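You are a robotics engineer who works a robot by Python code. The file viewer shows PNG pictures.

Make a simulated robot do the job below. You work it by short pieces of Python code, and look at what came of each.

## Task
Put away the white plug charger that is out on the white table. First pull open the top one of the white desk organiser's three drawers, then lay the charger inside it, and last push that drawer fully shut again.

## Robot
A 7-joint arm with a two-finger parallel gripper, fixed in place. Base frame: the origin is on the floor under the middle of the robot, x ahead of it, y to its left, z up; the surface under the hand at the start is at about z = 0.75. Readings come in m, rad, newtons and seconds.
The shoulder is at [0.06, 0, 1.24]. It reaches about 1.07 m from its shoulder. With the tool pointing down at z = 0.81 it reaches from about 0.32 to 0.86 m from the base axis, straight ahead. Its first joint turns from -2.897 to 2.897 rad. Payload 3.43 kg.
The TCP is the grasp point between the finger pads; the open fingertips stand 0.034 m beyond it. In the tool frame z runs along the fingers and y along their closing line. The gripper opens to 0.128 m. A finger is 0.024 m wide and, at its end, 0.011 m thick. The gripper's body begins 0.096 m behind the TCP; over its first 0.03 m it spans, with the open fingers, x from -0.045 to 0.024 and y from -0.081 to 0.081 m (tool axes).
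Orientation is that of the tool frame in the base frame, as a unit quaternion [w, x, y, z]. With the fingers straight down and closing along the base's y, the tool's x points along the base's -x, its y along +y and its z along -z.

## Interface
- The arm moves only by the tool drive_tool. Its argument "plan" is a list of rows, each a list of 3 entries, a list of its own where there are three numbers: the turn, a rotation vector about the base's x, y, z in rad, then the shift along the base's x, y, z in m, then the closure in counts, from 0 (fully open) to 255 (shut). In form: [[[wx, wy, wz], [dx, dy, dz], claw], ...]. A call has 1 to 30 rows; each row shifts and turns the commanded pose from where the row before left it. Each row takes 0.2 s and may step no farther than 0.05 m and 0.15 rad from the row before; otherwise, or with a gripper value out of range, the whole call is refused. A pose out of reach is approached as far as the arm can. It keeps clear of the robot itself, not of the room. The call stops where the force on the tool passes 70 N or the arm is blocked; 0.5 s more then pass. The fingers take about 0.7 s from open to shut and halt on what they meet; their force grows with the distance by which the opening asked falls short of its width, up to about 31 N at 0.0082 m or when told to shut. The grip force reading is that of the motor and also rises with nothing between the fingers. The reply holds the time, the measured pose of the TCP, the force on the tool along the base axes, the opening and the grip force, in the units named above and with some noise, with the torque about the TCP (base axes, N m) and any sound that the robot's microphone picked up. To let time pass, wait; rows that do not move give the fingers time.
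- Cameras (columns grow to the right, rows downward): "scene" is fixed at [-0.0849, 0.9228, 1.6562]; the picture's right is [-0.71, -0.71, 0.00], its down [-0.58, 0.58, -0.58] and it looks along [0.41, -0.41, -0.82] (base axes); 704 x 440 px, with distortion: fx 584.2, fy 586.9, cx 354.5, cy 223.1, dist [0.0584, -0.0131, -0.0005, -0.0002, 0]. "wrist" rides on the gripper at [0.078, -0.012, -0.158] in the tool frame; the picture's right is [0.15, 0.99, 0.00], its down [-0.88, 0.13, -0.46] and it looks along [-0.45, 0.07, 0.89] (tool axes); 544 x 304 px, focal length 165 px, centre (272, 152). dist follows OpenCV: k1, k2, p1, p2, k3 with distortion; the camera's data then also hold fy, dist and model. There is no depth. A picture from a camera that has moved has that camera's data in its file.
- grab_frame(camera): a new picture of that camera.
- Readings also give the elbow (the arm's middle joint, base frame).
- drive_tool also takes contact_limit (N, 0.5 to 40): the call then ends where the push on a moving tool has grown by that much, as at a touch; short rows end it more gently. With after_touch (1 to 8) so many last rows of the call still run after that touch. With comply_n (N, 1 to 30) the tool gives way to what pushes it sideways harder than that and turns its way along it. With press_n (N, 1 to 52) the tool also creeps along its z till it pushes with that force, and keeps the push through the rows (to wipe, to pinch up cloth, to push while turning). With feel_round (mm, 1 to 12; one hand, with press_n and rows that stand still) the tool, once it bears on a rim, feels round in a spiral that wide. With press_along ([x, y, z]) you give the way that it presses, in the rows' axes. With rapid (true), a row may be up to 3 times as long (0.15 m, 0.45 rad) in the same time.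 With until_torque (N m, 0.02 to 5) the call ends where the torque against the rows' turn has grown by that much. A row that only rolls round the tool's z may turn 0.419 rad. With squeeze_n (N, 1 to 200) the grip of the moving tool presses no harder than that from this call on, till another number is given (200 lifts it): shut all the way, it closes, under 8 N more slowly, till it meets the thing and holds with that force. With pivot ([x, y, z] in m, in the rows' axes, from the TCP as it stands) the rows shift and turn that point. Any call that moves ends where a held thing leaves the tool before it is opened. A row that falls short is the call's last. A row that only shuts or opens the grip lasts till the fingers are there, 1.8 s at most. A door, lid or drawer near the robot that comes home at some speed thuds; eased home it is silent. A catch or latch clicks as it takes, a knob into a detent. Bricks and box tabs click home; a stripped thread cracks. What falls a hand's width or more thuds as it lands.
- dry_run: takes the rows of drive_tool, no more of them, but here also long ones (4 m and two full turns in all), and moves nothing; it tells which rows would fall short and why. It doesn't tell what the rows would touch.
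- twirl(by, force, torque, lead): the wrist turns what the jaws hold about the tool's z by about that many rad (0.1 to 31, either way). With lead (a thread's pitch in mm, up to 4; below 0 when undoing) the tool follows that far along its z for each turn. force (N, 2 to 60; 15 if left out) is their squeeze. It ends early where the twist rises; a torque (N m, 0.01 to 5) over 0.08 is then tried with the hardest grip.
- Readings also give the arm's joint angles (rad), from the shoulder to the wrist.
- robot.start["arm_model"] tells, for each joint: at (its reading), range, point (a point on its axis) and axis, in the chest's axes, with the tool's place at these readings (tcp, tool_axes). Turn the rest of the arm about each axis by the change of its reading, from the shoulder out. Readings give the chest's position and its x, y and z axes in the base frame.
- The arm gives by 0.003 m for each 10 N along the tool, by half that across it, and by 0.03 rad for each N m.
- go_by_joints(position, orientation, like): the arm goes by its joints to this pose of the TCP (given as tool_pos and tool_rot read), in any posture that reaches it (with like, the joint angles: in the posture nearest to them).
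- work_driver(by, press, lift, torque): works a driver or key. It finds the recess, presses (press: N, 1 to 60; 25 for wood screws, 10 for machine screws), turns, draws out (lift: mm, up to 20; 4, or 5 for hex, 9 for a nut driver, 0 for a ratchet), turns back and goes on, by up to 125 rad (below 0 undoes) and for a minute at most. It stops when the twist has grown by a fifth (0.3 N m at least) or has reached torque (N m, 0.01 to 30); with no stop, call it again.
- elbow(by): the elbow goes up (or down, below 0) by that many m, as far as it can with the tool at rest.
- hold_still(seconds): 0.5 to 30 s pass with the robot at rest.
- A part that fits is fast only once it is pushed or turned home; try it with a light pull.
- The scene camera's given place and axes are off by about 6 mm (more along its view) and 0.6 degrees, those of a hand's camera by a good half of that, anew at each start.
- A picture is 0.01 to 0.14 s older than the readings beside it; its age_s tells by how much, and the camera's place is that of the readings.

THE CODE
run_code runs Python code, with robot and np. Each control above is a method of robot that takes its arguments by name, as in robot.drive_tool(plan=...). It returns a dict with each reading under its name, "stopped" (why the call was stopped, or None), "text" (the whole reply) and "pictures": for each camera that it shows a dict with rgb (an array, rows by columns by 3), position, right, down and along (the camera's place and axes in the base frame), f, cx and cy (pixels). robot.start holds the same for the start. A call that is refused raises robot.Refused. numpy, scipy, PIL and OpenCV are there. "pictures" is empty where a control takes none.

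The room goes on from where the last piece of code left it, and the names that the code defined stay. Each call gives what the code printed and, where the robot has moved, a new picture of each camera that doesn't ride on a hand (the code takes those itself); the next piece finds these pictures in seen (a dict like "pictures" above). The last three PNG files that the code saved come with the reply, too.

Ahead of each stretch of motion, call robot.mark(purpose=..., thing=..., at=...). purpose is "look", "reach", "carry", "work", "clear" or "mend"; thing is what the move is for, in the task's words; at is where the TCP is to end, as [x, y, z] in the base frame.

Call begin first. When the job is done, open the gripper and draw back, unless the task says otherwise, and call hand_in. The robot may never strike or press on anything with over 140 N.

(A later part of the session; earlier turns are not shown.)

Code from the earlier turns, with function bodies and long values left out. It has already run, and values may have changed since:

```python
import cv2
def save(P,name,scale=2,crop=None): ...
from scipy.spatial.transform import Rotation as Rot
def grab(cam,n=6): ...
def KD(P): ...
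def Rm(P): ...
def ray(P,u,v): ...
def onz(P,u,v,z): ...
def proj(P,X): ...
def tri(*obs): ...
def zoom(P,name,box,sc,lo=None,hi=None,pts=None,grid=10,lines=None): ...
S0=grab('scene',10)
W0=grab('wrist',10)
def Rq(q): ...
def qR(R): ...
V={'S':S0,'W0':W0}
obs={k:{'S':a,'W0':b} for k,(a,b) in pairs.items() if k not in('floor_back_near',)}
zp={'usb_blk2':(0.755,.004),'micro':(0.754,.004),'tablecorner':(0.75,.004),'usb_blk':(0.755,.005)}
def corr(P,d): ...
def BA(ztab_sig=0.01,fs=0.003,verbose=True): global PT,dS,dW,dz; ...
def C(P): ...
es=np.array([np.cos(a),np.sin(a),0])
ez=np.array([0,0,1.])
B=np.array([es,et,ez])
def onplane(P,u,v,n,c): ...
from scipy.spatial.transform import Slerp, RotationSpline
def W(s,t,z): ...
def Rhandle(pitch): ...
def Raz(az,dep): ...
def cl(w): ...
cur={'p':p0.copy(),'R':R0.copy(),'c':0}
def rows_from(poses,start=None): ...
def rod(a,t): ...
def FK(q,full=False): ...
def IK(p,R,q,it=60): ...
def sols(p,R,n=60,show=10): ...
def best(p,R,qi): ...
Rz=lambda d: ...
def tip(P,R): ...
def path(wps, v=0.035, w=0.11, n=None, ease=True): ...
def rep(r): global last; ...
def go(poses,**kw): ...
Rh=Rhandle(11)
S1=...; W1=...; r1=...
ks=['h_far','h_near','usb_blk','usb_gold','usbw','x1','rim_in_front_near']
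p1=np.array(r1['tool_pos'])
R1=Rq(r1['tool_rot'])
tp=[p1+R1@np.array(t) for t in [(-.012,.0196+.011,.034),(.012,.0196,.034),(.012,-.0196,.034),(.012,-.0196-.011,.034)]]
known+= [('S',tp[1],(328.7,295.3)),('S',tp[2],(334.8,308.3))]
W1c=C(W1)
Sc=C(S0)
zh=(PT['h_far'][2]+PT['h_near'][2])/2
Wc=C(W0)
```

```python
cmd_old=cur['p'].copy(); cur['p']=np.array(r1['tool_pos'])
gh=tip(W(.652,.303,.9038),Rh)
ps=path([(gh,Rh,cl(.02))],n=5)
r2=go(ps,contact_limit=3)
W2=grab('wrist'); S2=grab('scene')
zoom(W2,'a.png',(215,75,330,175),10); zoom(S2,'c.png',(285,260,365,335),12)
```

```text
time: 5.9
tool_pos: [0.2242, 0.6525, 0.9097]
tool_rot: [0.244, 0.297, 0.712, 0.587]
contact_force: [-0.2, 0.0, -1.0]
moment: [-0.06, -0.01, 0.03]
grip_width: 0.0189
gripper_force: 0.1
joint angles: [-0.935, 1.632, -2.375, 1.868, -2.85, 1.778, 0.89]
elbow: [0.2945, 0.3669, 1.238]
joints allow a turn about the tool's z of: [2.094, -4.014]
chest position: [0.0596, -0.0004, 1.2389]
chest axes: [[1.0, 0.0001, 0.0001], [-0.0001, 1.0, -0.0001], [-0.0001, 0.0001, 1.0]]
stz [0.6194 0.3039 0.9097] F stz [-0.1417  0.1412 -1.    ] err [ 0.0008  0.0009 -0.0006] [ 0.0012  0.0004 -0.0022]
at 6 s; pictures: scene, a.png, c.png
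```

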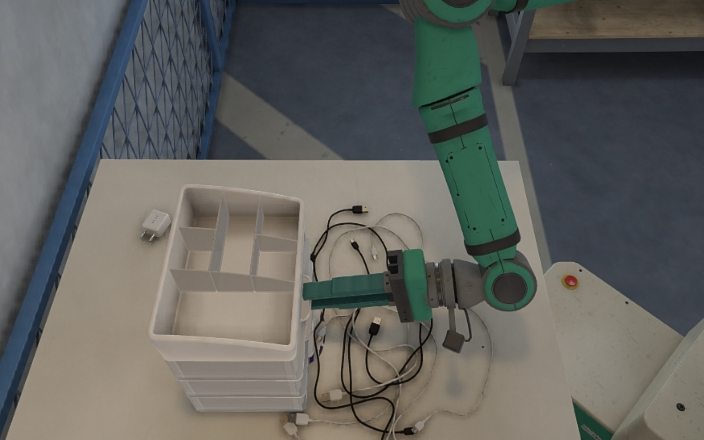

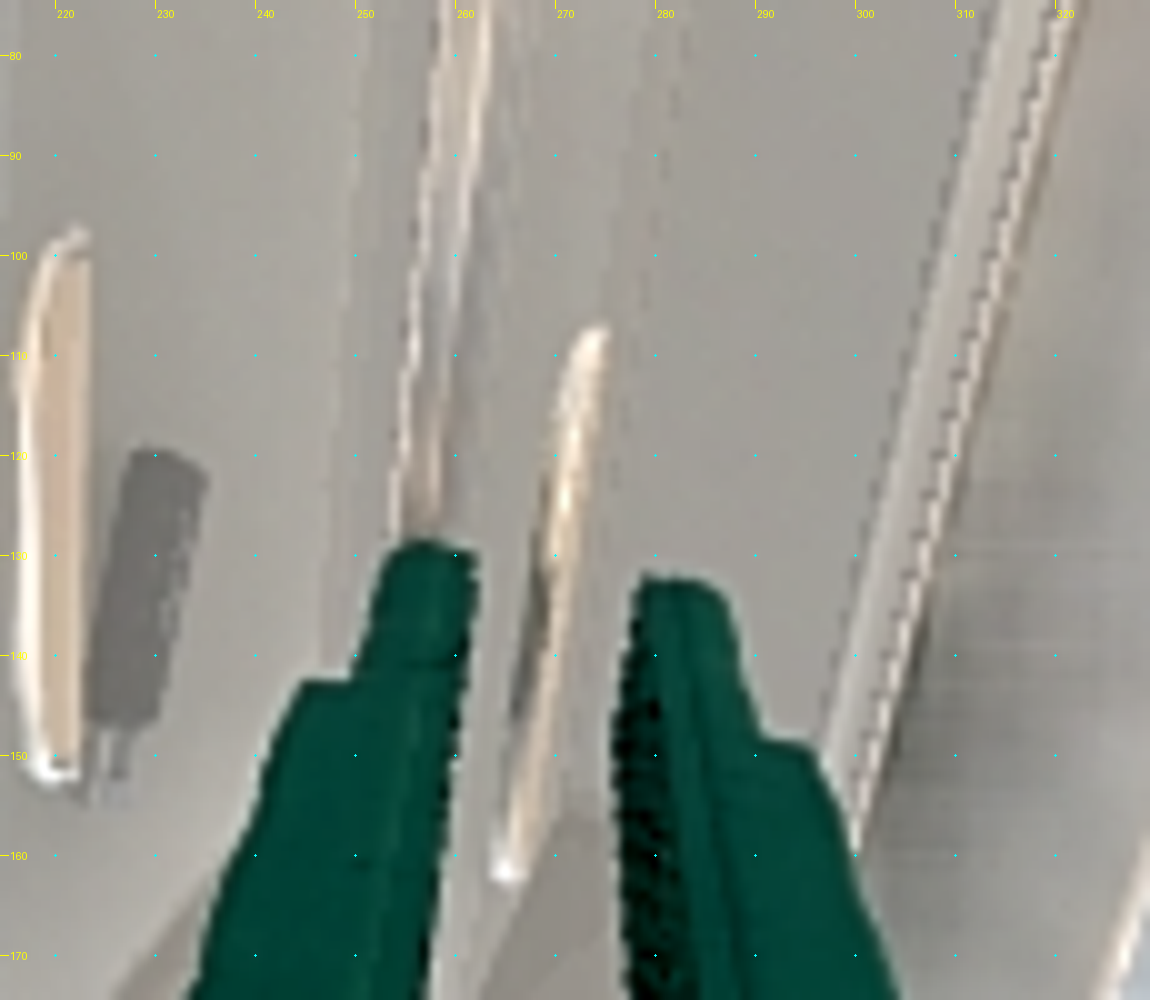

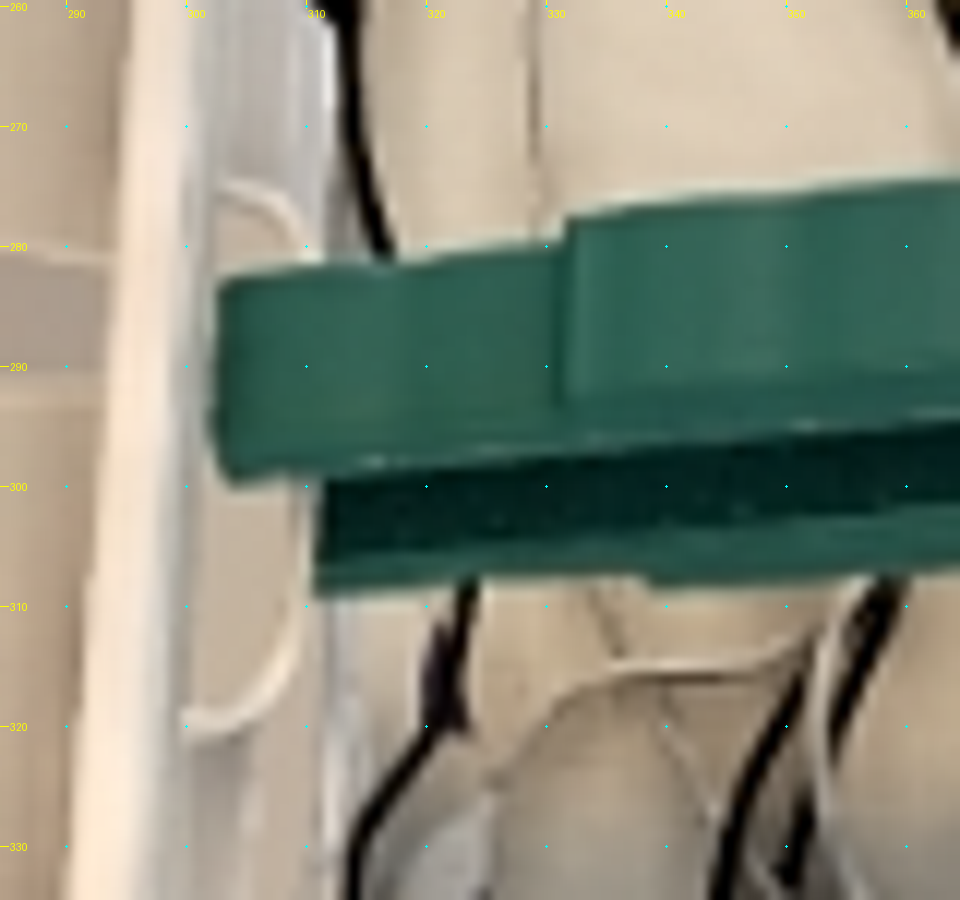

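```python
r3=go([(cur['p'],cur['R'],255)],squeeze_n=20)
print(robot.dry_run(plan=rows_from(path([(cur['p']-0.105*es,Rh,255)],n=10)+[(cur['p']-0.125*es+0.004*ez,Rh,200)]))['text'])
W3=grab('wrist'); S3=grab('scene')
zoom(W3,'a.png',(215,75,330,175),8)
def shift(A,Bp,box):
    a=np.asarray(A['rgb'],np.float32).mean(2)[box[1]:box[3],box[0]:box[2]]; b=np.asarray(Bp['rgb'],np.float32).mean(2)[box[1]:box[3],box[0]:box[2]]
    return cv2.findTransformECC(a,b,np.eye(2,3,dtype=np.float32),cv2.MOTION_EUCLIDEAN)
print(shift(S0,S3,(175,180,290,365)))
```

```text
time: 7.2
tool_pos: [0.2251, 0.6508, 0.9102]
tool_rot: [0.244, 0.295, 0.712, 0.589]
contact_force: [-1.1, -0.6, 0.4]
mean force: [-0.12, -0.22, -0.01]
moment: [0.11, -0.13, 0.1]
grip_width: 0.0037
gripper_force: 31.0
joint angles: [-0.939, 1.63, -2.377, 1.866, -2.852, 1.782, 0.892]
elbow: [0.2928, 0.3673, 1.2358]
joints allow a turn about the tool's z of: [2.094, -4.014]
chest position: [0.0617, 0.0003, 1.2401]
chest axes: [[1.0, 0.0011, -0.0004], [-0.0011, 1.0, -0.0001], [0.0004, 0.0001, 1.0]]
stz [0.6188 0.3021 0.9102] F stz [-1.2027  0.3515  0.4   ] err [ 0.0002 -0.0009 -0.0001] [ 0.0001 -0.0034  0.0016]
every row is in reach
(0.9890132070879322, array([[ 1.    ,  0.0014, -0.3132],
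       [-0.0014,  1.    ,  0.0164]], dtype=float32))
at 7 s; pictures: scene, a.png
```

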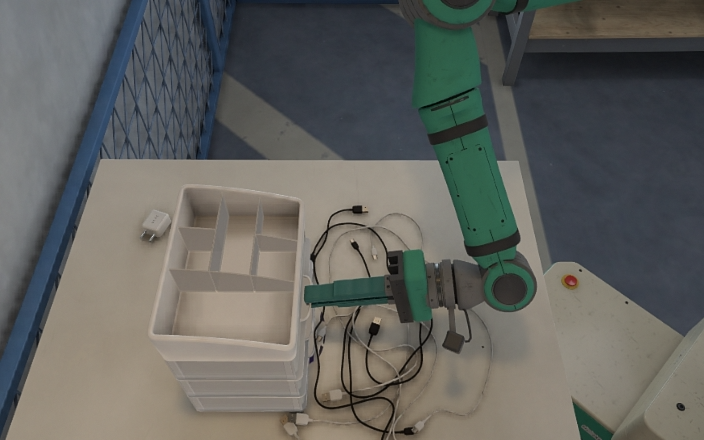

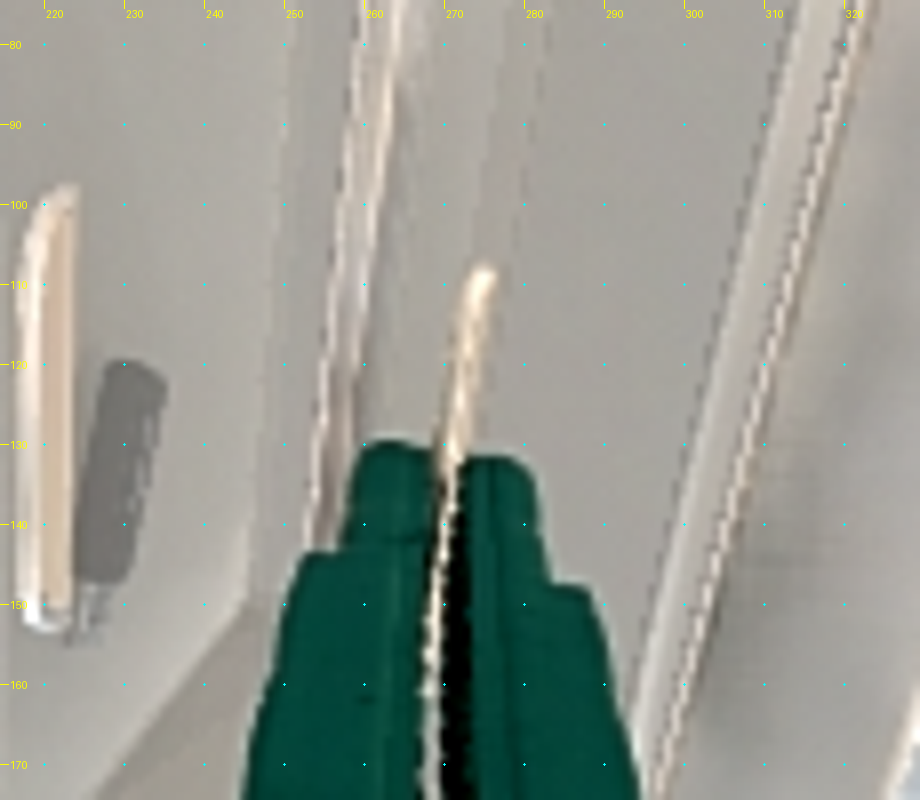

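```python
pg=cur['p'].copy()
robot.mark(purpose="work",thing="top drawer",at=(pg-0.10*es).tolist())
r4=go(path([(pg-0.03*es,Rh,255)],n=3,ease=False),contact_limit=12)
S4=grab('scene',1); e=shift(S0,S4,(175,180,290,365)); print(e)
if not r4['stopped'] and abs(e[1][0,2])<3 and r4['grip_width']>0.002:
    r5=go(path([(pg-0.10*es,Rh,255)],n=7,ease=False),contact_limit=5)
S5=grab('scene'); W5=grab('wrist'); print(shift(S0,S5,(175,180,290,365)))
save(W5,'w.png',3); zoom(S5,'s.png',(260,200,460,420),5,grid=20)
```

```text
time: 9.8
tool_pos: [0.207, 0.6294, 0.9106]
tool_rot: [0.243, 0.294, 0.713, 0.589]
contact_force: [-1.4, 1.4, 0.3]
moment: [0.0, -0.03, 0.24]
grip_width: 0.0038
gripper_force: 18.7
joint angles: [-0.944, 1.621, -2.375, 1.929, -2.855, 1.848, 0.906]
elbow: [0.2935, 0.3712, 1.2331]
joints allow a turn about the tool's z of: [2.094, -4.014]
chest position: [0.0602, -0.0002, 1.2411]
chest axes: [[1.0, 0.0005, 0.0001], [-0.0005, 1.0, -0.0002], [-0.0001, 0.0002, 1.0]]
stz [0.5909 0.2997 0.9106] F stz [-0.0035  1.9799  0.3   ] err [ 0.0023 -0.0033  0.0003] [-0.0002 -0.0022  0.0048]
(0.9832865335511439, array([[ 0.9999,  0.0104,  0.5312],
       [-0.0104,  0.9999, -0.6812]], dtype=float32))
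time: 13.6
tool_pos: [0.1535, 0.5805, 0.9119]
tool_rot: [0.246, 0.297, 0.71, 0.589]
contact_force: [0.6, -0.3, -0.3]
moment: [0.07, -0.06, -0.06]
grip_width: 0.0037
gripper_force: 19.3
joint angles: [-1.117, 1.676, -2.468, 2.037, -2.653, 1.972, 1.119]
elbow: [0.2295, 0.4042, 1.2522]
joints allow a turn about the tool's z of: [1.92, -4.189]
chest position: [0.0603, -0.0002, 1.2411]
chest axes: [[1.0, -0.0002, 0.0001], [0.0002, 1.0, -0.0001], [-0.0001, 0.0001, 1.0]]
stz [0.5185 0.3028 0.9119] F stz [ 0.2132 -0.636  -0.3   ] err [-0.0001 -0.0002  0.0016] [ 0.0005 -0.006  -0.0048]
(0.9750472928188038, array([[ 1.    ,  0.0036,  2.8542],
       [-0.0036,  1.    , -1.02  ]], dtype=float32))
at 14 s; pictures: scene, w.png, s.png
```

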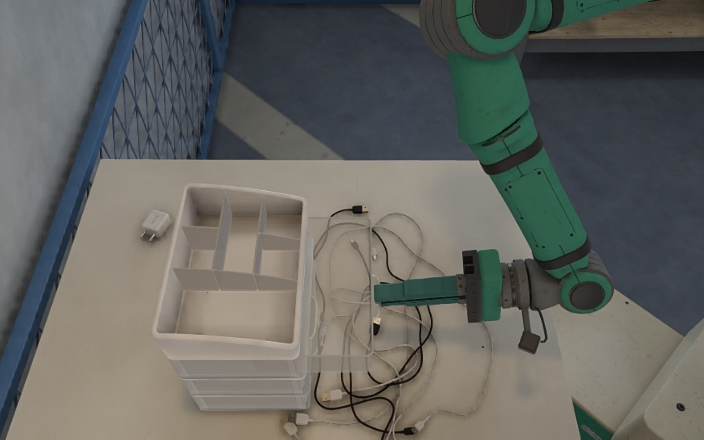

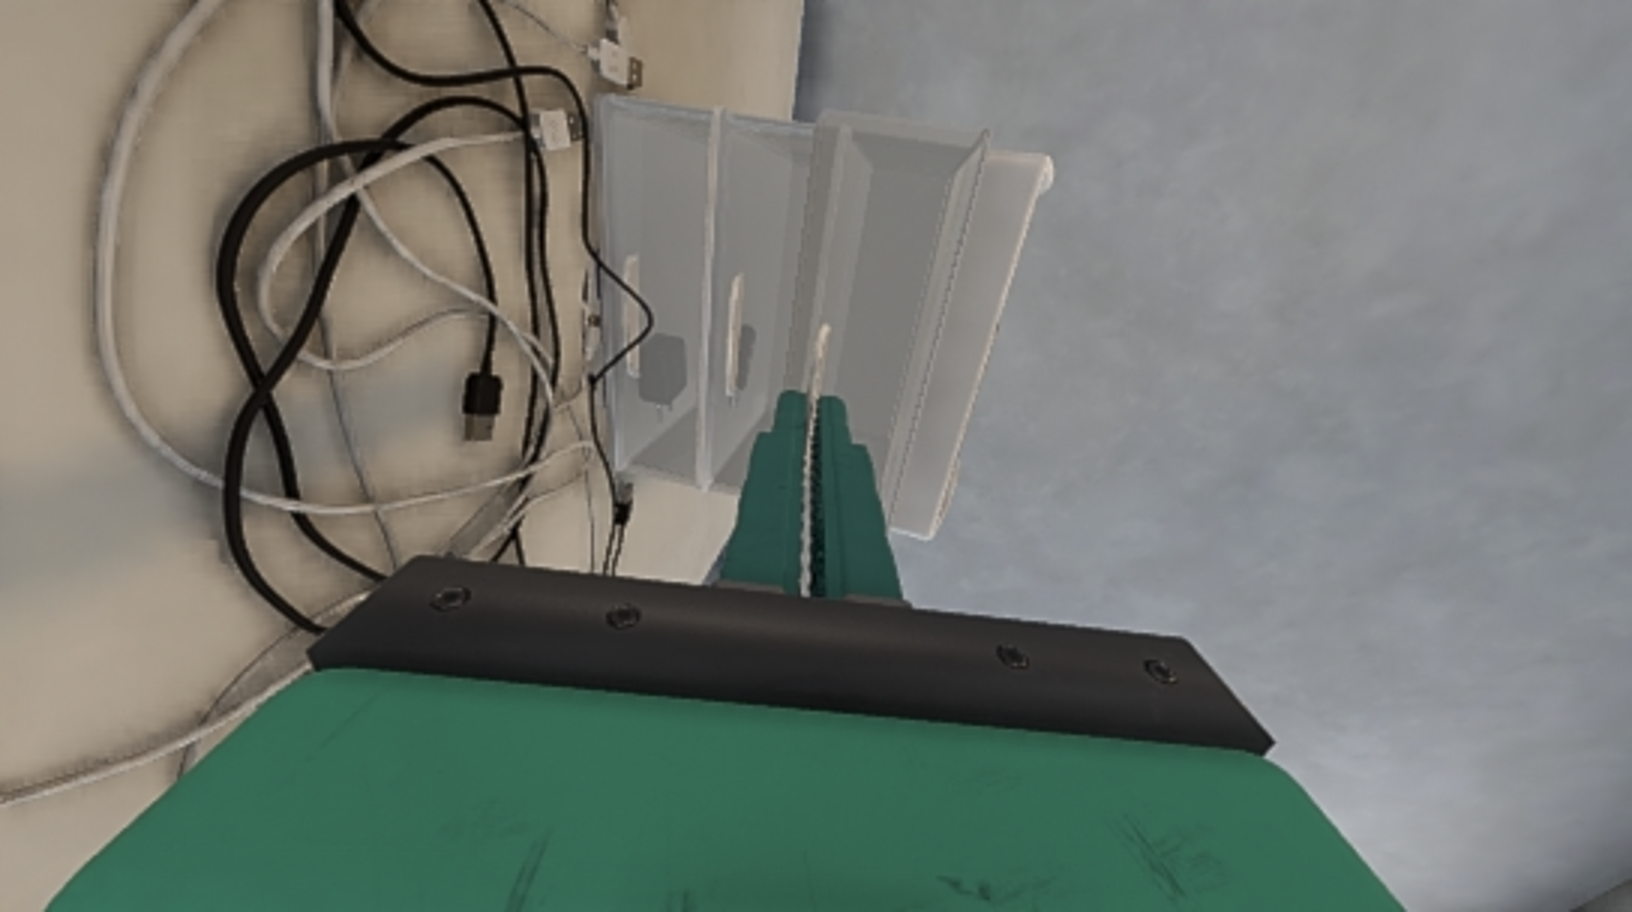

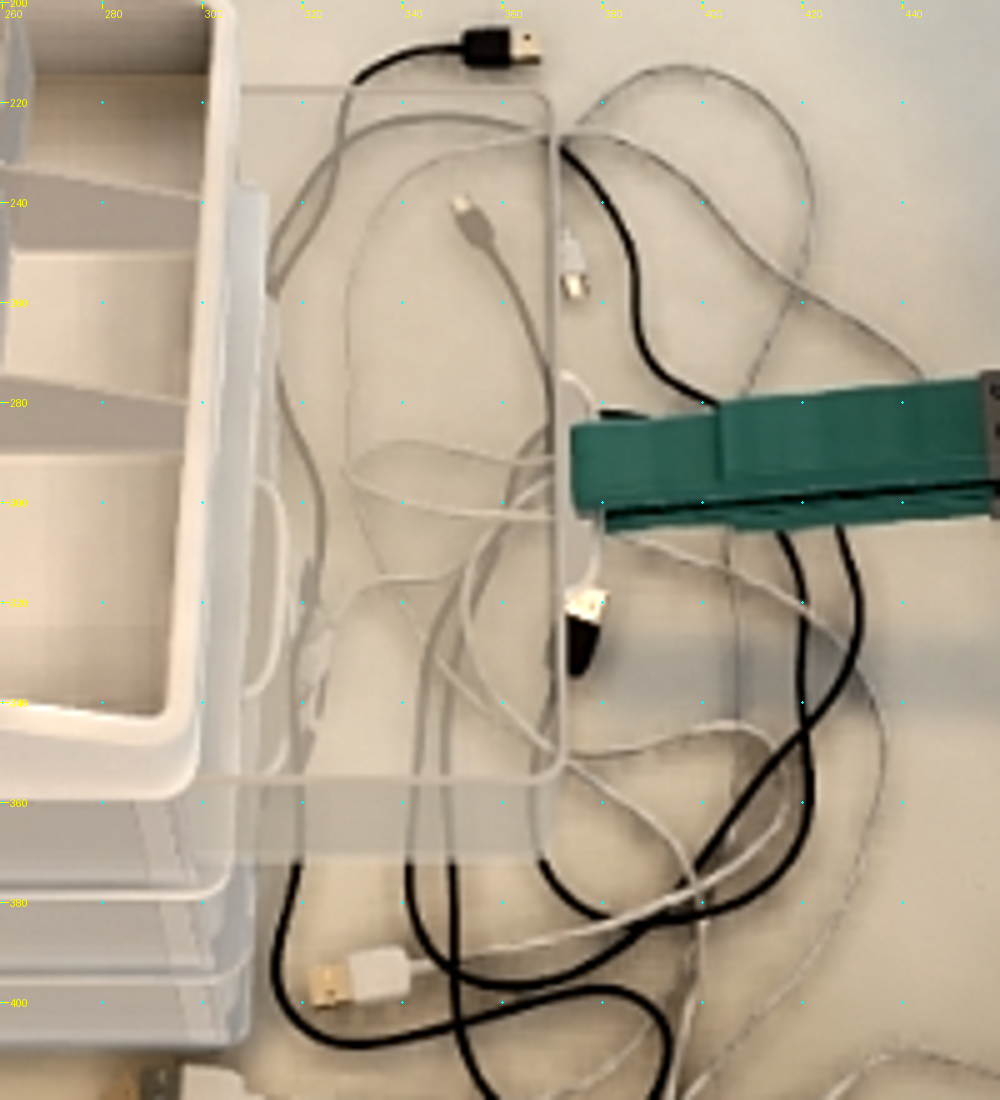

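```python
import itertools
def boxpts(x,y,z,n=5): return np.array(list(itertools.product(np.linspace(*x,n),np.linspace(*y,n),np.linspace(*z,n))))
def handpts(w):
    L=[]
    for sg in(-1,1):
        L+= [boxpts((-.012,.012),(sg*w/2,sg*(w/2+.011)),(-.005,.034),6),boxpts((-.013,.013),(sg*w/2,sg*(w/2+.02)),(-.096,-.005),12)]
    L+=[boxpts((-.045,.024),(-.081,.081),(-.15,-.096),8),boxpts((.05,.105),(-.035,.015),(-.19,-.14)),boxpts((-.045,.045),(-.045,.045),(-.3,-.15))]
    return np.vstack(L)
OB={'org':((.645,.183,.75),(.826,.422,1.02)),'drawer':((.553,.19,.885),(.66,.412,.95)),'handle':((.542,.265,.902),(.56,.342,.909)),'cables':((.38,.04,.7),(.64,.6,.81)),'table':((.2,-.1,0),(1.1,1,.75))}
def clear(ps,OB=OB,extra=None,wfix=None):
    for i,(p,R,c) in enumerate(ps):
        H=handpts(wfix or .128*(1-c/255)); H=H if extra is None else np.vstack([H,extra])
        X=(p+H@R.T)@B.T
        print(i,(B@p).round(3),int(c),{k:round(float(np.linalg.norm(np.maximum(0,np.maximum(np.array(a)-X,X-np.array(b))),axis=1).min()),3) for k,(a,b) in OB.items()})
def corner(P,R): return P+0.012*R[:,0]-0.034*R[:,2]
Rc=Raz(94,42); gc=corner(np.array([0.602,0.722,0.753]),Rc); prec=gc-0.055*Rc[:,2]+0.015*ez
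c_keep=cur['c']; cur['c']=cl(.022)
psA=path([(W(.498,.296,.915),Rhandle(13),cl(.022),0.014),(W(.493,.21,.93),Slerp([0,1],Rot.from_matrix([Rh,Raz(42,48)]))(.4).as_matrix(),cl(.03),.04),(W(.56,.07,.93),Raz(42,48),cl(.05),.04),(W(.75,.04,.88),Raz(58,52),cl(.09),.04),(prec,Rc,cl(.11),.04)],w=0.13)
cur['c']=c_keep
clear(psA)
rw=rows_from(psA); print(max(np.linalg.norm(r[0]) for r in rw),max(np.linalg.norm(r[1]) for r in rw))
print(robot.dry_run(plan=rows_from(psA+[(gc,Rc,36)]))['text'])
```

```text
0 [0.514 0.302 0.911] 211 {'org': 0.094, 'drawer': 0.002, 'handle': 0.006, 'cables': 0.041, 'table': 0.101}
1 [0.505 0.3   0.913] 211 {'org': 0.103, 'drawer': 0.011, 'handle': 0.008, 'cables': 0.044, 'table': 0.104}
2 [0.495 0.292 0.916] 209 {'org': 0.111, 'drawer': 0.019, 'handle': 0.015, 'cables': 0.048, 'table': 0.108}
3 [0.49  0.279 0.92 ] 206 {'org': 0.115, 'drawer': 0.023, 'handle': 0.021, 'cables': 0.052, 'table': 0.112}
4 [0.488 0.262 0.924] 203 {'org': 0.117, 'drawer': 0.025, 'handle': 0.024, 'cables': 0.058, 'table': 0.117}
5 [0.488 0.243 0.927] 200 {'org': 0.116, 'drawer': 0.024, 'handle': 0.025, 'cables': 0.065, 'table': 0.123}
6 [0.49  0.225 0.929] 197 {'org': 0.113, 'drawer': 0.021, 'handle': 0.032, 'cables': 0.071, 'table': 0.13}
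7 [0.493 0.208 0.93 ] 194 {'org': 0.11, 'drawer': 0.018, 'handle': 0.042, 'cables': 0.078, 'table': 0.137}
8 [0.497 0.192 0.93 ] 189 {'org': 0.107, 'drawer': 0.018, 'handle': 0.054, 'cables': 0.079, 'table': 0.139}
9 [0.502 0.174 0.93 ] 184 {'org': 0.106, 'drawer': 0.021, 'handle': 0.067, 'cables': 0.078, 'table': 0.138}
10 [0.507 0.156 0.93 ] 179 {'org': 0.107, 'drawer': 0.019, 'handle': 0.08, 'cables': 0.078, 'table': 0.138}
11 [0.514 0.138 0.93 ] 174 {'org': 0.103, 'drawer': 0.025, 'handle': 0.091, 'cables': 0.079, 'table': 0.139}
12 [0.523 0.12  0.93 ] 169 {'org': 0.098, 'drawer': 0.039, 'handle': 0.105, 'cables': 0.08, 'table': 0.14}
13 [0.534 0.102 0.93 ] 164 {'org': 0.094, 'drawer': 0.046, 'handle': 0.121, 'cables': 0.082, 'table': 0.142}
14 [0.547 0.084 0.93 ] 159 {'org': 0.093, 'drawer': 0.061, 'handle': 0.138, 'cables': 0.084, 'table': 0.144}
15 [0.563 0.067 0.93 ] 152 {'org': 0.094, 'drawer': 0.076, 'handle': 0.148, 'cables': 0.087, 'table': 0.147}
16 [0.59  0.055 0.925] 136 {'org': 0.09, 'drawer': 0.077, 'handle': 0.151, 'cables': 0.082, 'table': 0.142}
17 [0.629 0.048 0.915] 121 {'org': 0.083, 'drawer': 0.071, 'handle': 0.152, 'cables': 0.071, 'table': 0.131}
18 [0.673 0.044 0.903] 105 {'org': 0.068, 'drawer': 0.077, 'handle': 0.158, 'cables': 0.071, 'table': 0.119}
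19 [0.717 0.042 0.89 ] 90 {'org': 0.069, 'drawer': 0.081, 'handle': 0.17, 'cables': 0.09, 'table': 0.106}
20 [0.753 0.04  0.879] 75 {'org': 0.074, 'drawer': 0.088, 'handle': 0.189, 'cables': 0.107, 'table': 0.095}
21 [0.785 0.038 0.87 ] 67 {'org': 0.079, 'drawer': 0.106, 'handle': 0.214, 'cables': 0.108, 'table': 0.086}
22 [0.816 0.038 0.861] 59 {'org': 0.077, 'drawer': 0.127, 'handle': 0.241, 'cables': 0.107, 'table': 0.077}
23 [0.845 0.038 0.853] 51 {'org': 0.076, 'drawer': 0.15, 'handle': 0.269, 'cables': 0.112, 'table': 0.069}
24 [0.872 0.04  0.844] 43 {'org': 0.079, 'drawer': 0.174, 'handle': 0.296, 'cables': 0.125, 'table': 0.062}
25 [0.89  0.041 0.839] 38 {'org': 0.082, 'drawer': 0.188, 'handle': 0.313, 'cables': 0.137, 'table': 0.057}
26 [0.898 0.043 0.836] 36 {'org': 0.084, 'drawer': 0.196, 'handle': 0.32, 'cables': 0.143, 'table': 0.055}
0.1276450657884455 0.04610452333436158
every row is in reach
at 14 s; pictures: scene
```

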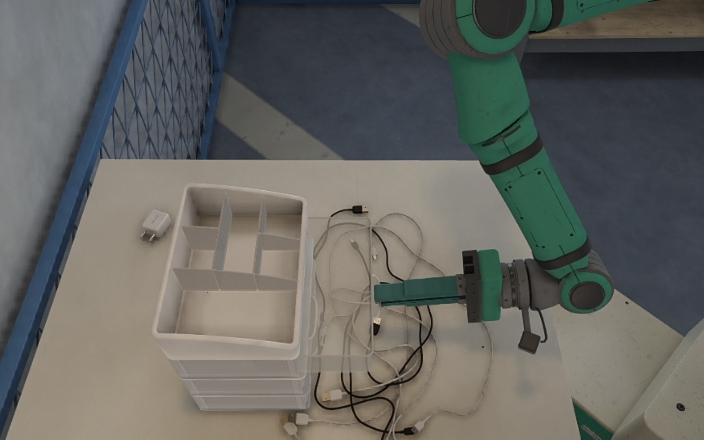

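```python
robot.mark(purpose="clear",thing="top drawer handle",at=cur['p'].tolist())
r6=go([(cur['p'],cur['R'],cl(.022))])
if r6['grip_width']>0.015:
    robot.mark(purpose="reach",thing="white plug charger",at=gc.tolist())
    r7=go(psA)
S7=grab('scene'); W7=grab('wrist'); print(shift(S5,S7,(175,180,290,365)))
save(W7,'w.png',3); zoom(W7,'a.png',(200,70,350,190),9)
```

```text
time: 14.3
tool_pos: [0.1532, 0.5807, 0.912]
tool_rot: [0.244, 0.296, 0.713, 0.587]
contact_force: [-0.6, -0.7, 0.7]
mean force: [0.3, -0.27, -0.97]
moment: [-0.01, -0.01, -0.01]
grip_width: 0.022
gripper_force: 0.0
joint angles: [-1.115, 1.679, -2.466, 2.039, -2.655, 1.965, 1.117]
elbow: [0.228, 0.4039, 1.2549]
joints allow a turn about the tool's z of: [1.92, -4.189]
chest position: [0.0603, -0.0002, 1.2412]
chest axes: [[1.0, -0.0002, 0.0001], [0.0002, 1.0, -0.0001], [-0.0001, 0.0001, 1.0]]
stz [0.5184 0.3032 0.912 ] F stz [-0.9191 -0.0723  0.7   ] err [-0.0002  0.0002  0.0017] [-0.0004  0.0011 -0.0002]
time: 21.0
tool_pos: [0.6043, 0.6641, 0.8379]
tool_rot: [-0.296, 0.625, 0.667, 0.277]
contact_force: [0.5, -1.1, 0.4]
moment: [-0.01, -0.06, 0.0]
grip_width: 0.1089
gripper_force: 0.0
joint angles: [-0.468, 1.625, -2.567, 0.922, -2.646, -0.435, 1.487]
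elbow: [0.4402, 0.2151, 1.2264]
joints allow a turn about the tool's z of: [1.396, -4.538]
chest position: [0.06, -0.0003, 1.2411]
chest axes: [[1.0, 0.001, 0.0], [-0.001, 1.0, 0.0], [0.0, 0.0, 1.0]]
stz [0.8968 0.0439 0.8379] F stz [-0.4223 -1.1321  0.4   ] err [-0.0012  0.0013  0.0014] [-0.0019  0.0023 -0.0046]
(0.9603426945005177, array([[ 1.    ,  0.001 ,  0.9708],
       [-0.001 ,  1.    ,  0.8008]], dtype=float32))
at 21 s; pictures: scene, w.png, a.png
```

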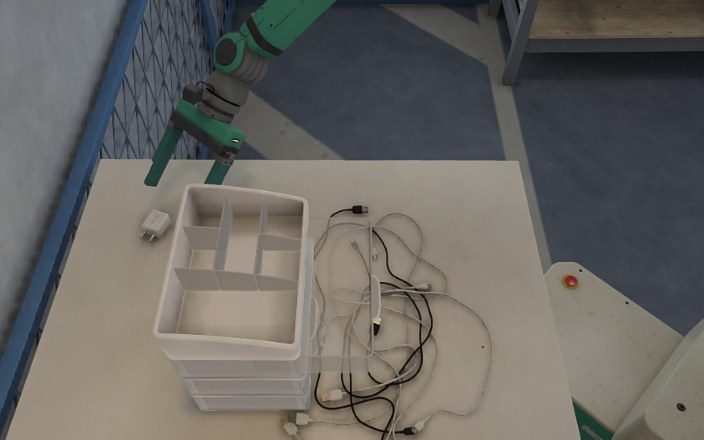

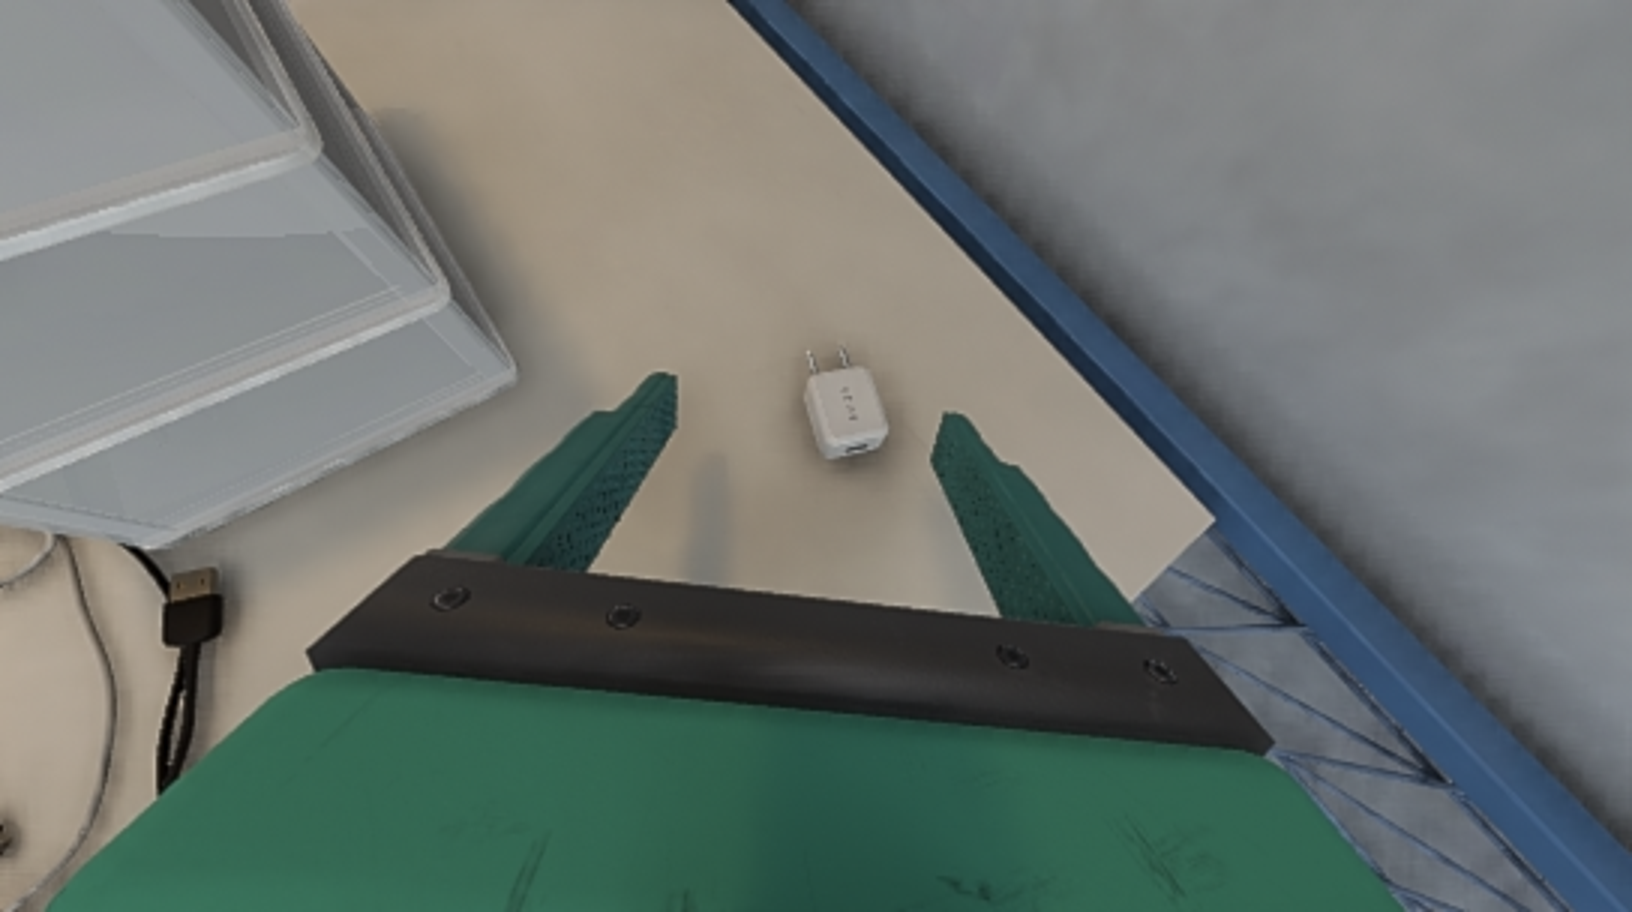

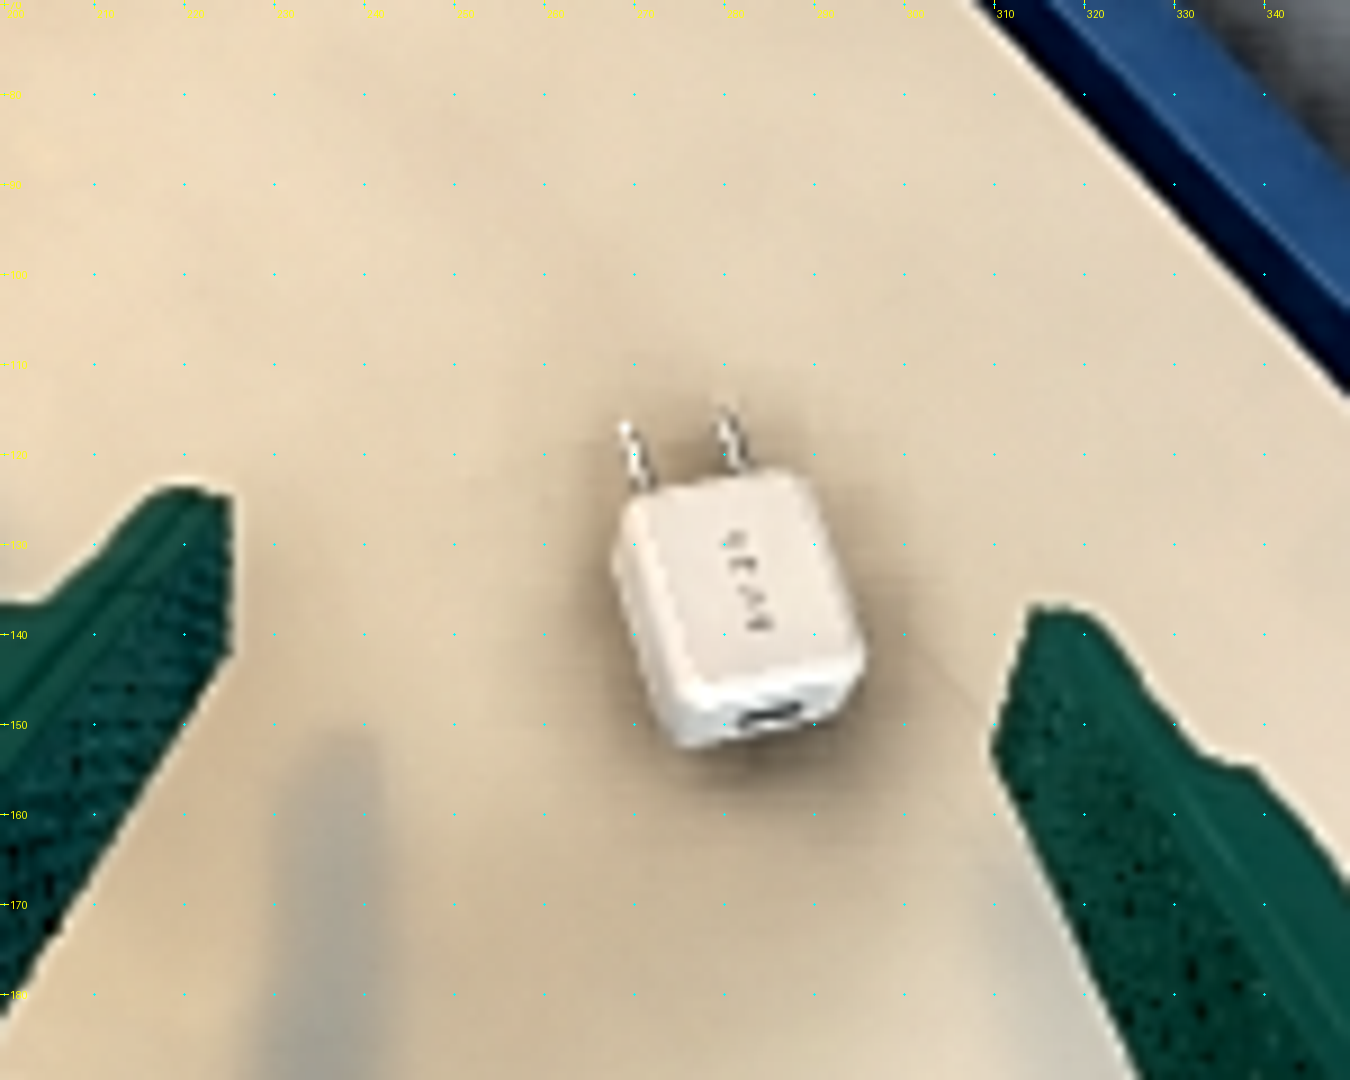

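```python
V['W7']=W7
p7=np.array(r7['tool_pos']);R7=Rq(r7['tool_rot'])
obs['charger_top']={'S':(154.6,218.8),'W0':(323.3,198.3),'W7':(282.5,134.1)}
obs['pr1']={'S':(149.2,240.3),'W7':(269.1,116.8)}
obs['pr2']={'S':(140,237.2),'W7':(279.9,114.6)}
obs['tc2']={'S':(101,159.3),'W7':(404.5,173)}; zp['tc2']=(0.75,.004)
obs['usb3']={'W0':(298.7,125.5),'W7':(63.5,206.3)}
BA(verbose=False)
for k in ['charger_top','pr1','pr2','tc2','usb3','h_far']: print(k,PT[k],{v:np.round(proj(C(V[v]),PT[k])[0]-uv,1).tolist() for v,uv in obs[k].items()})
W7c=C(W7)
cs=np.array([onz(W7c,*uv,PT['charger_top'][2]-.002) for uv in [(268.5,124.5),(288.3,121),(296.3,143.5),(275.3,147.3)]]); print(cs,cs.mean(0))
for i in range(4):
    d=cs[(i+1)%4]-cs[i]; print(np.linalg.norm(d),np.degrees(np.arctan2(d[1],d[0])))
print(proj(W7c,[p7+R7@np.array([x,y,.034]) for y in(-.0545,.0545) for x in(.012,-.012)]))
Rp=Raz(42,42)
poses=[(gc,Rc,36),(W(.85,.06,.88),Raz(75,44),255),(W(.62,.08,1.0),Rp,255),(W(.54,.3,1.0),Rp,255),(W(.61,.3,.92),Rp,255),(W(.54,.3,1.0),Rp,120),(W(.49,.3,.99),Rp,255),(W(.50,.3,.95),Rp,255),(W(.62,.3,.95),Rp,255)]
print(robot.dry_run(plan=rows_from(poses))['text'])
```

```text
cost 17.125171771906665 dS [ 0.0074 -0.0037 -0.0024 -0.0059 -0.0052 -0.0004 -0.0003] dW [ 0.0015 -0.0019 -0.0009  0.0004 -0.0084 -0.0033 -0.002 ] dz -0.001596685127285926
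charger_top [0.6224 0.7218 0.7764] {'S': [0.2, 0.0], 'W0': [0.3, 0.1], 'W7': [0.1, 0.0]}
pr1 [0.5964 0.7542 0.7668] {'S': [0.0, 0.0], 'W7': [0.0, -0.0]}
pr2 [0.6137 0.7622 0.7674] {'S': [-0.1, -0.0], 'W7': [-0.1, 0.0]}
tc2 [0.8484 0.7071 0.7489] {'S': [-0.3, -0.2], 'W7': [-0.3, 0.2]}
usb3 [0.3624 0.5707 0.7565] {'W0': [0.3, -0.0], 'W7': [0.0, 0.1]}
h_far [0.2764 0.6526 0.904 ] {'S': [0.3, -0.3], 'W0': [0.2, 0.3], 'W1': [-0.2, -0.3]}
[[0.5979 0.735  0.7744]
 [0.6286 0.7487 0.7744]
 [0.6461 0.7114 0.7744]
 [0.6146 0.6983 0.7744]] [0.6218 0.7233 0.7744]
0.033681048763207266 24.002948868122868
0.04116429309329303 -64.9301963290319
0.03411569142539538 -157.45207333741513
0.040292343109480364 114.49041343589347
[[226.2053 125.0802]
 [225.7977 142.9845]
 [313.3659 137.1218]
 [308.6529 153.7597]]
every row is in reach
at 21 s; pictures: scene
```

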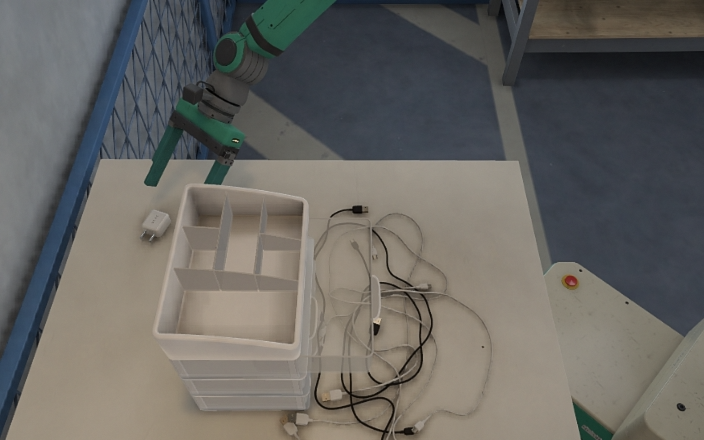

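```python
gc=corner(np.array([0.603,0.7242,0.753]),Rc)
ps=path([(gc,Rc,36)],n=5)
d=robot.dry_run(plan=rows_from(ps))['text']; print(d)
if d.startswith('every'):
    robot.mark(purpose="reach",thing="white plug charger",at=gc.tolist())
    r8=go(ps); W8=grab('wrist',2); zoom(W8,'a.png',(200,70,350,190),7)
    if not r8['stopped'] and np.linalg.norm(np.array(r8['tool_pos'])-gc)<0.0045 and np.linalg.norm(r8['contact_force'])<3.5:
        r9=go([(gc,Rc,255)],squeeze_n=22)
        W9=grab('wrist'); S9=grab('scene'); zoom(W9,'b.png',(220,90,320,180),10); zoom(S9,'c.png',(120,160,220,260),9)
```

```text
every row is in reach
time: 22.4
tool_pos: [0.6037, 0.7052, 0.7869]
tool_rot: [-0.296, 0.623, 0.67, 0.274]
contact_force: [0.3, 0.7, -0.3]
moment: [-0.02, 0.0, 0.03]
grip_width: 0.1089
gripper_force: 0.1
joint angles: [-0.616, 1.415, -2.581, 0.51, -2.738, -0.585, 1.613]
elbow: [0.3938, 0.262, 1.1405]
joints allow a turn about the tool's z of: [1.396, -4.538]
chest position: [0.0604, -0.0003, 1.2411]
chest axes: [[1.0, 0.0, 0.0], [0.0, 1.0, -0.0001], [0.0, 0.0001, 1.0]]
stz [0.9254 0.0734 0.7869] F stz [ 0.7066  0.2841 -0.3   ] err [-0.0016 -0.0009  0.0022] [-0.0044  0.006   0.0036]
time: 25.0
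tool_pos: [0.6035, 0.7056, 0.7864]
tool_rot: [-0.297, 0.622, 0.67, 0.276]
contact_force: [0.0, 0.1, -0.6]
mean force: [0.19, 0.03, 0.05]
moment: [-0.01, 0.0, 0.0]
grip_width: 0.0349
gripper_force: 20.7
joint angles: [-0.616, 1.414, -2.58, 0.511, -2.74, -0.581, 1.613]
elbow: [0.3948, 0.259, 1.1361]
joints allow a turn about the tool's z of: [1.396, -4.538]
chest position: [0.0603, -0.0003, 1.2411]
chest axes: [[1.0, 0.0001, 0.0001], [-0.0001, 1.0, -0.0001], [-0.0001, 0.0001, 1.0]]
stz [0.9255 0.0738 0.7864] F stz [ 0.0706  0.0708 -0.6   ] err [-0.0015 -0.0005  0.0017] [-0.0024  0.0016  0.0043]
at 25 s; pictures: scene, a.png, b.png, c.png
```

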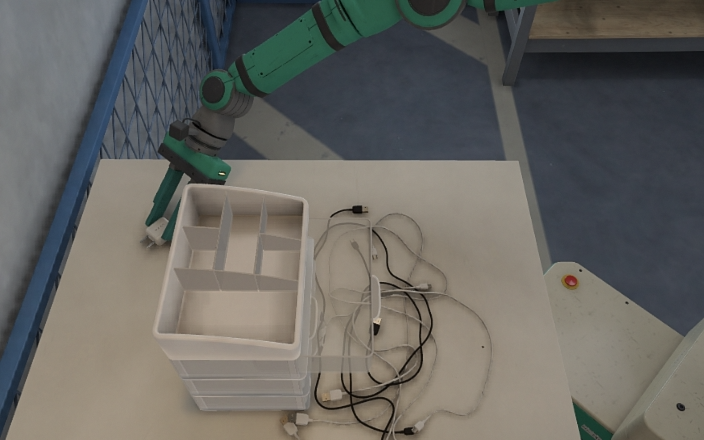

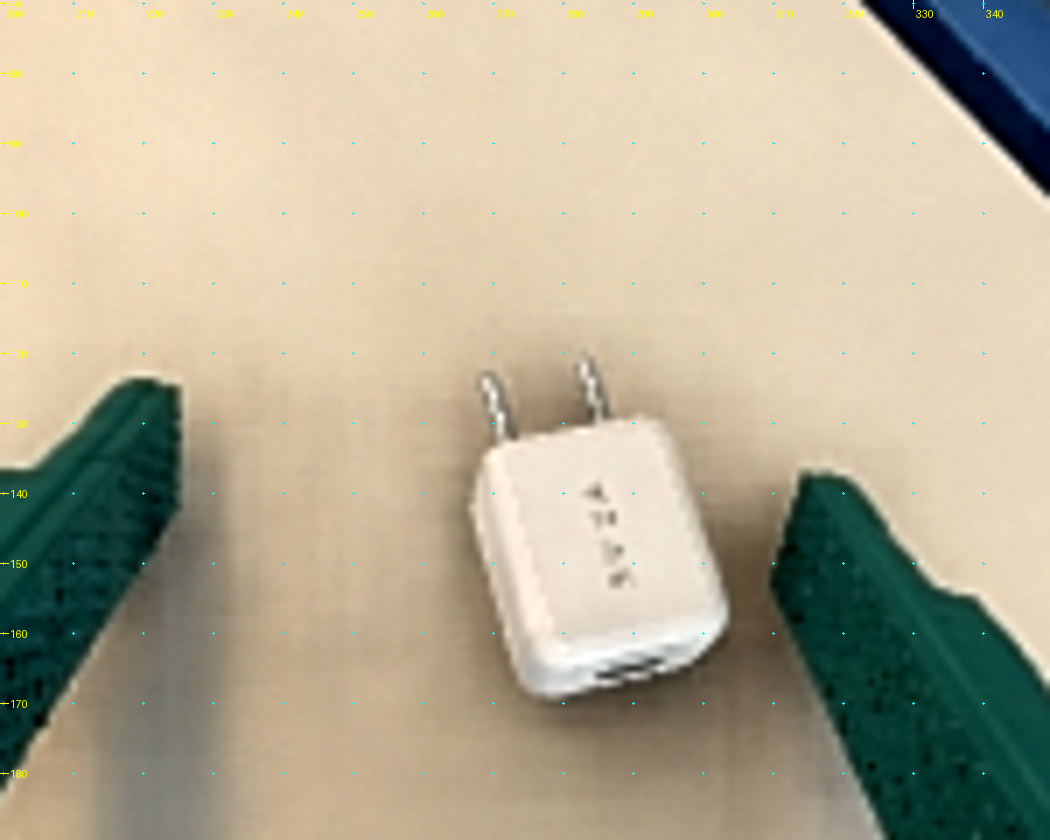

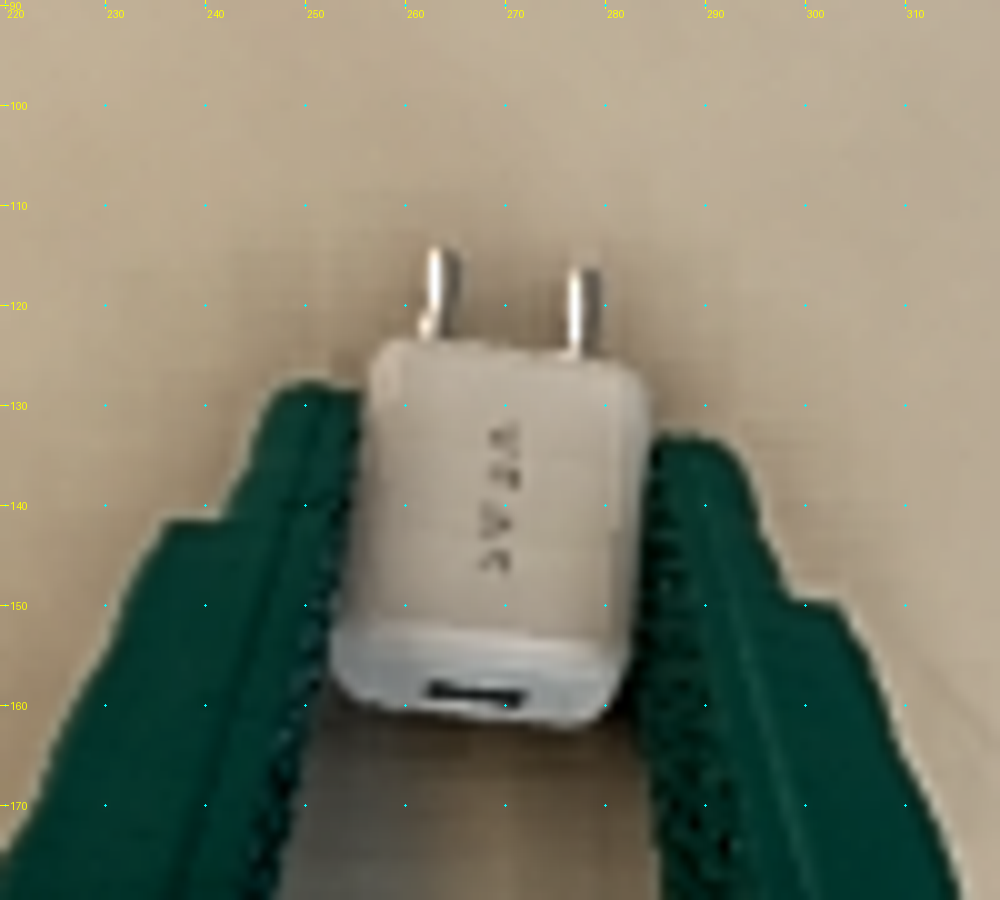

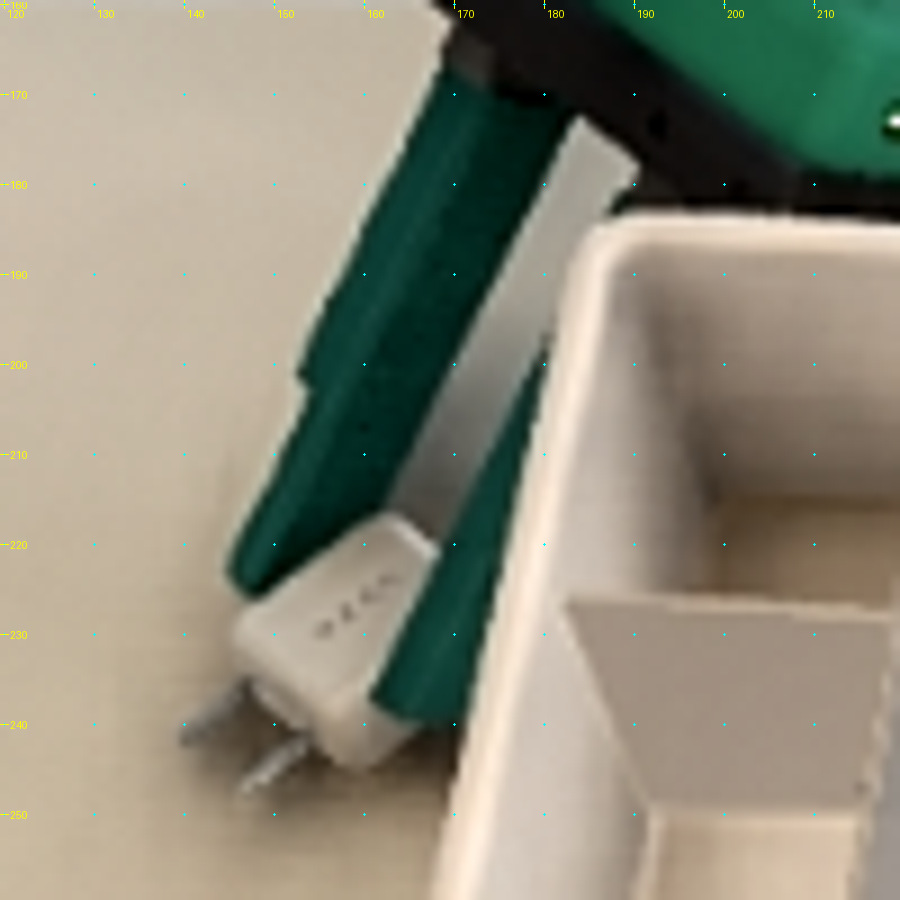

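```python
Sc=C(S9); W5c=C(W5); W9c=C(W9)
print('rim corner near',[B@tri((C(S5),370.5,354),(W5c,329,44.5))[0]])
for uv in [(340,218),(340,356),(371.5,240),(373,340)]: print(B@onz(Sc,*uv,0.947))
for uv in [(308.5,205),(300,340)]: print('tray',B@onz(Sc,*uv,0.985))
for uv in [(271.5,45),(266,90),(262.5,125),(318,85),(305,135)]: print('front',B@onplane(W5c,*uv,es,0.559))
p9=np.array(r9['tool_pos']);R9=Rq(r9['tool_rot']); c9=p9+R9@np.array([-.012,0,.034]); h9=np.array([np.cos(np.radians(94)),np.sin(np.radians(94)),0])
print(c9,[(onz(W9c,*uv,z)-c9)@h9 for uv,z in [((264,114),.765),((270,124.5),.774),((267,153),.775)]])
zoom(S9,'s.png',(280,190,400,400),6,90,185); zoom(W5,'w.png',(230,25,370,200),7,70,190)
```

```text
rim corner near [array([0.5603, 0.4104, 0.9489])]
[0.6027 0.1931 0.947 ]
[0.5996 0.412  0.947 ]
[0.5559 0.2328 0.947 ]
[0.5566 0.39   0.947 ]
tray [0.6478 0.1976 0.985 ]
tray [0.6487 0.4072 0.985 ]
front [0.559  0.4029 0.892 ]
front [0.559  0.3587 0.8921]
front [0.559  0.3166 0.8931]
front [0.559  0.3732 0.9481]
front [0.559  0.3148 0.9479]
[0.6022 0.7227 0.7547] [np.float64(0.04430853980380418), np.float64(0.024567457823505046), np.float64(-0.013613858799685411)]
at 25 s; pictures: s.png, w.png
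```

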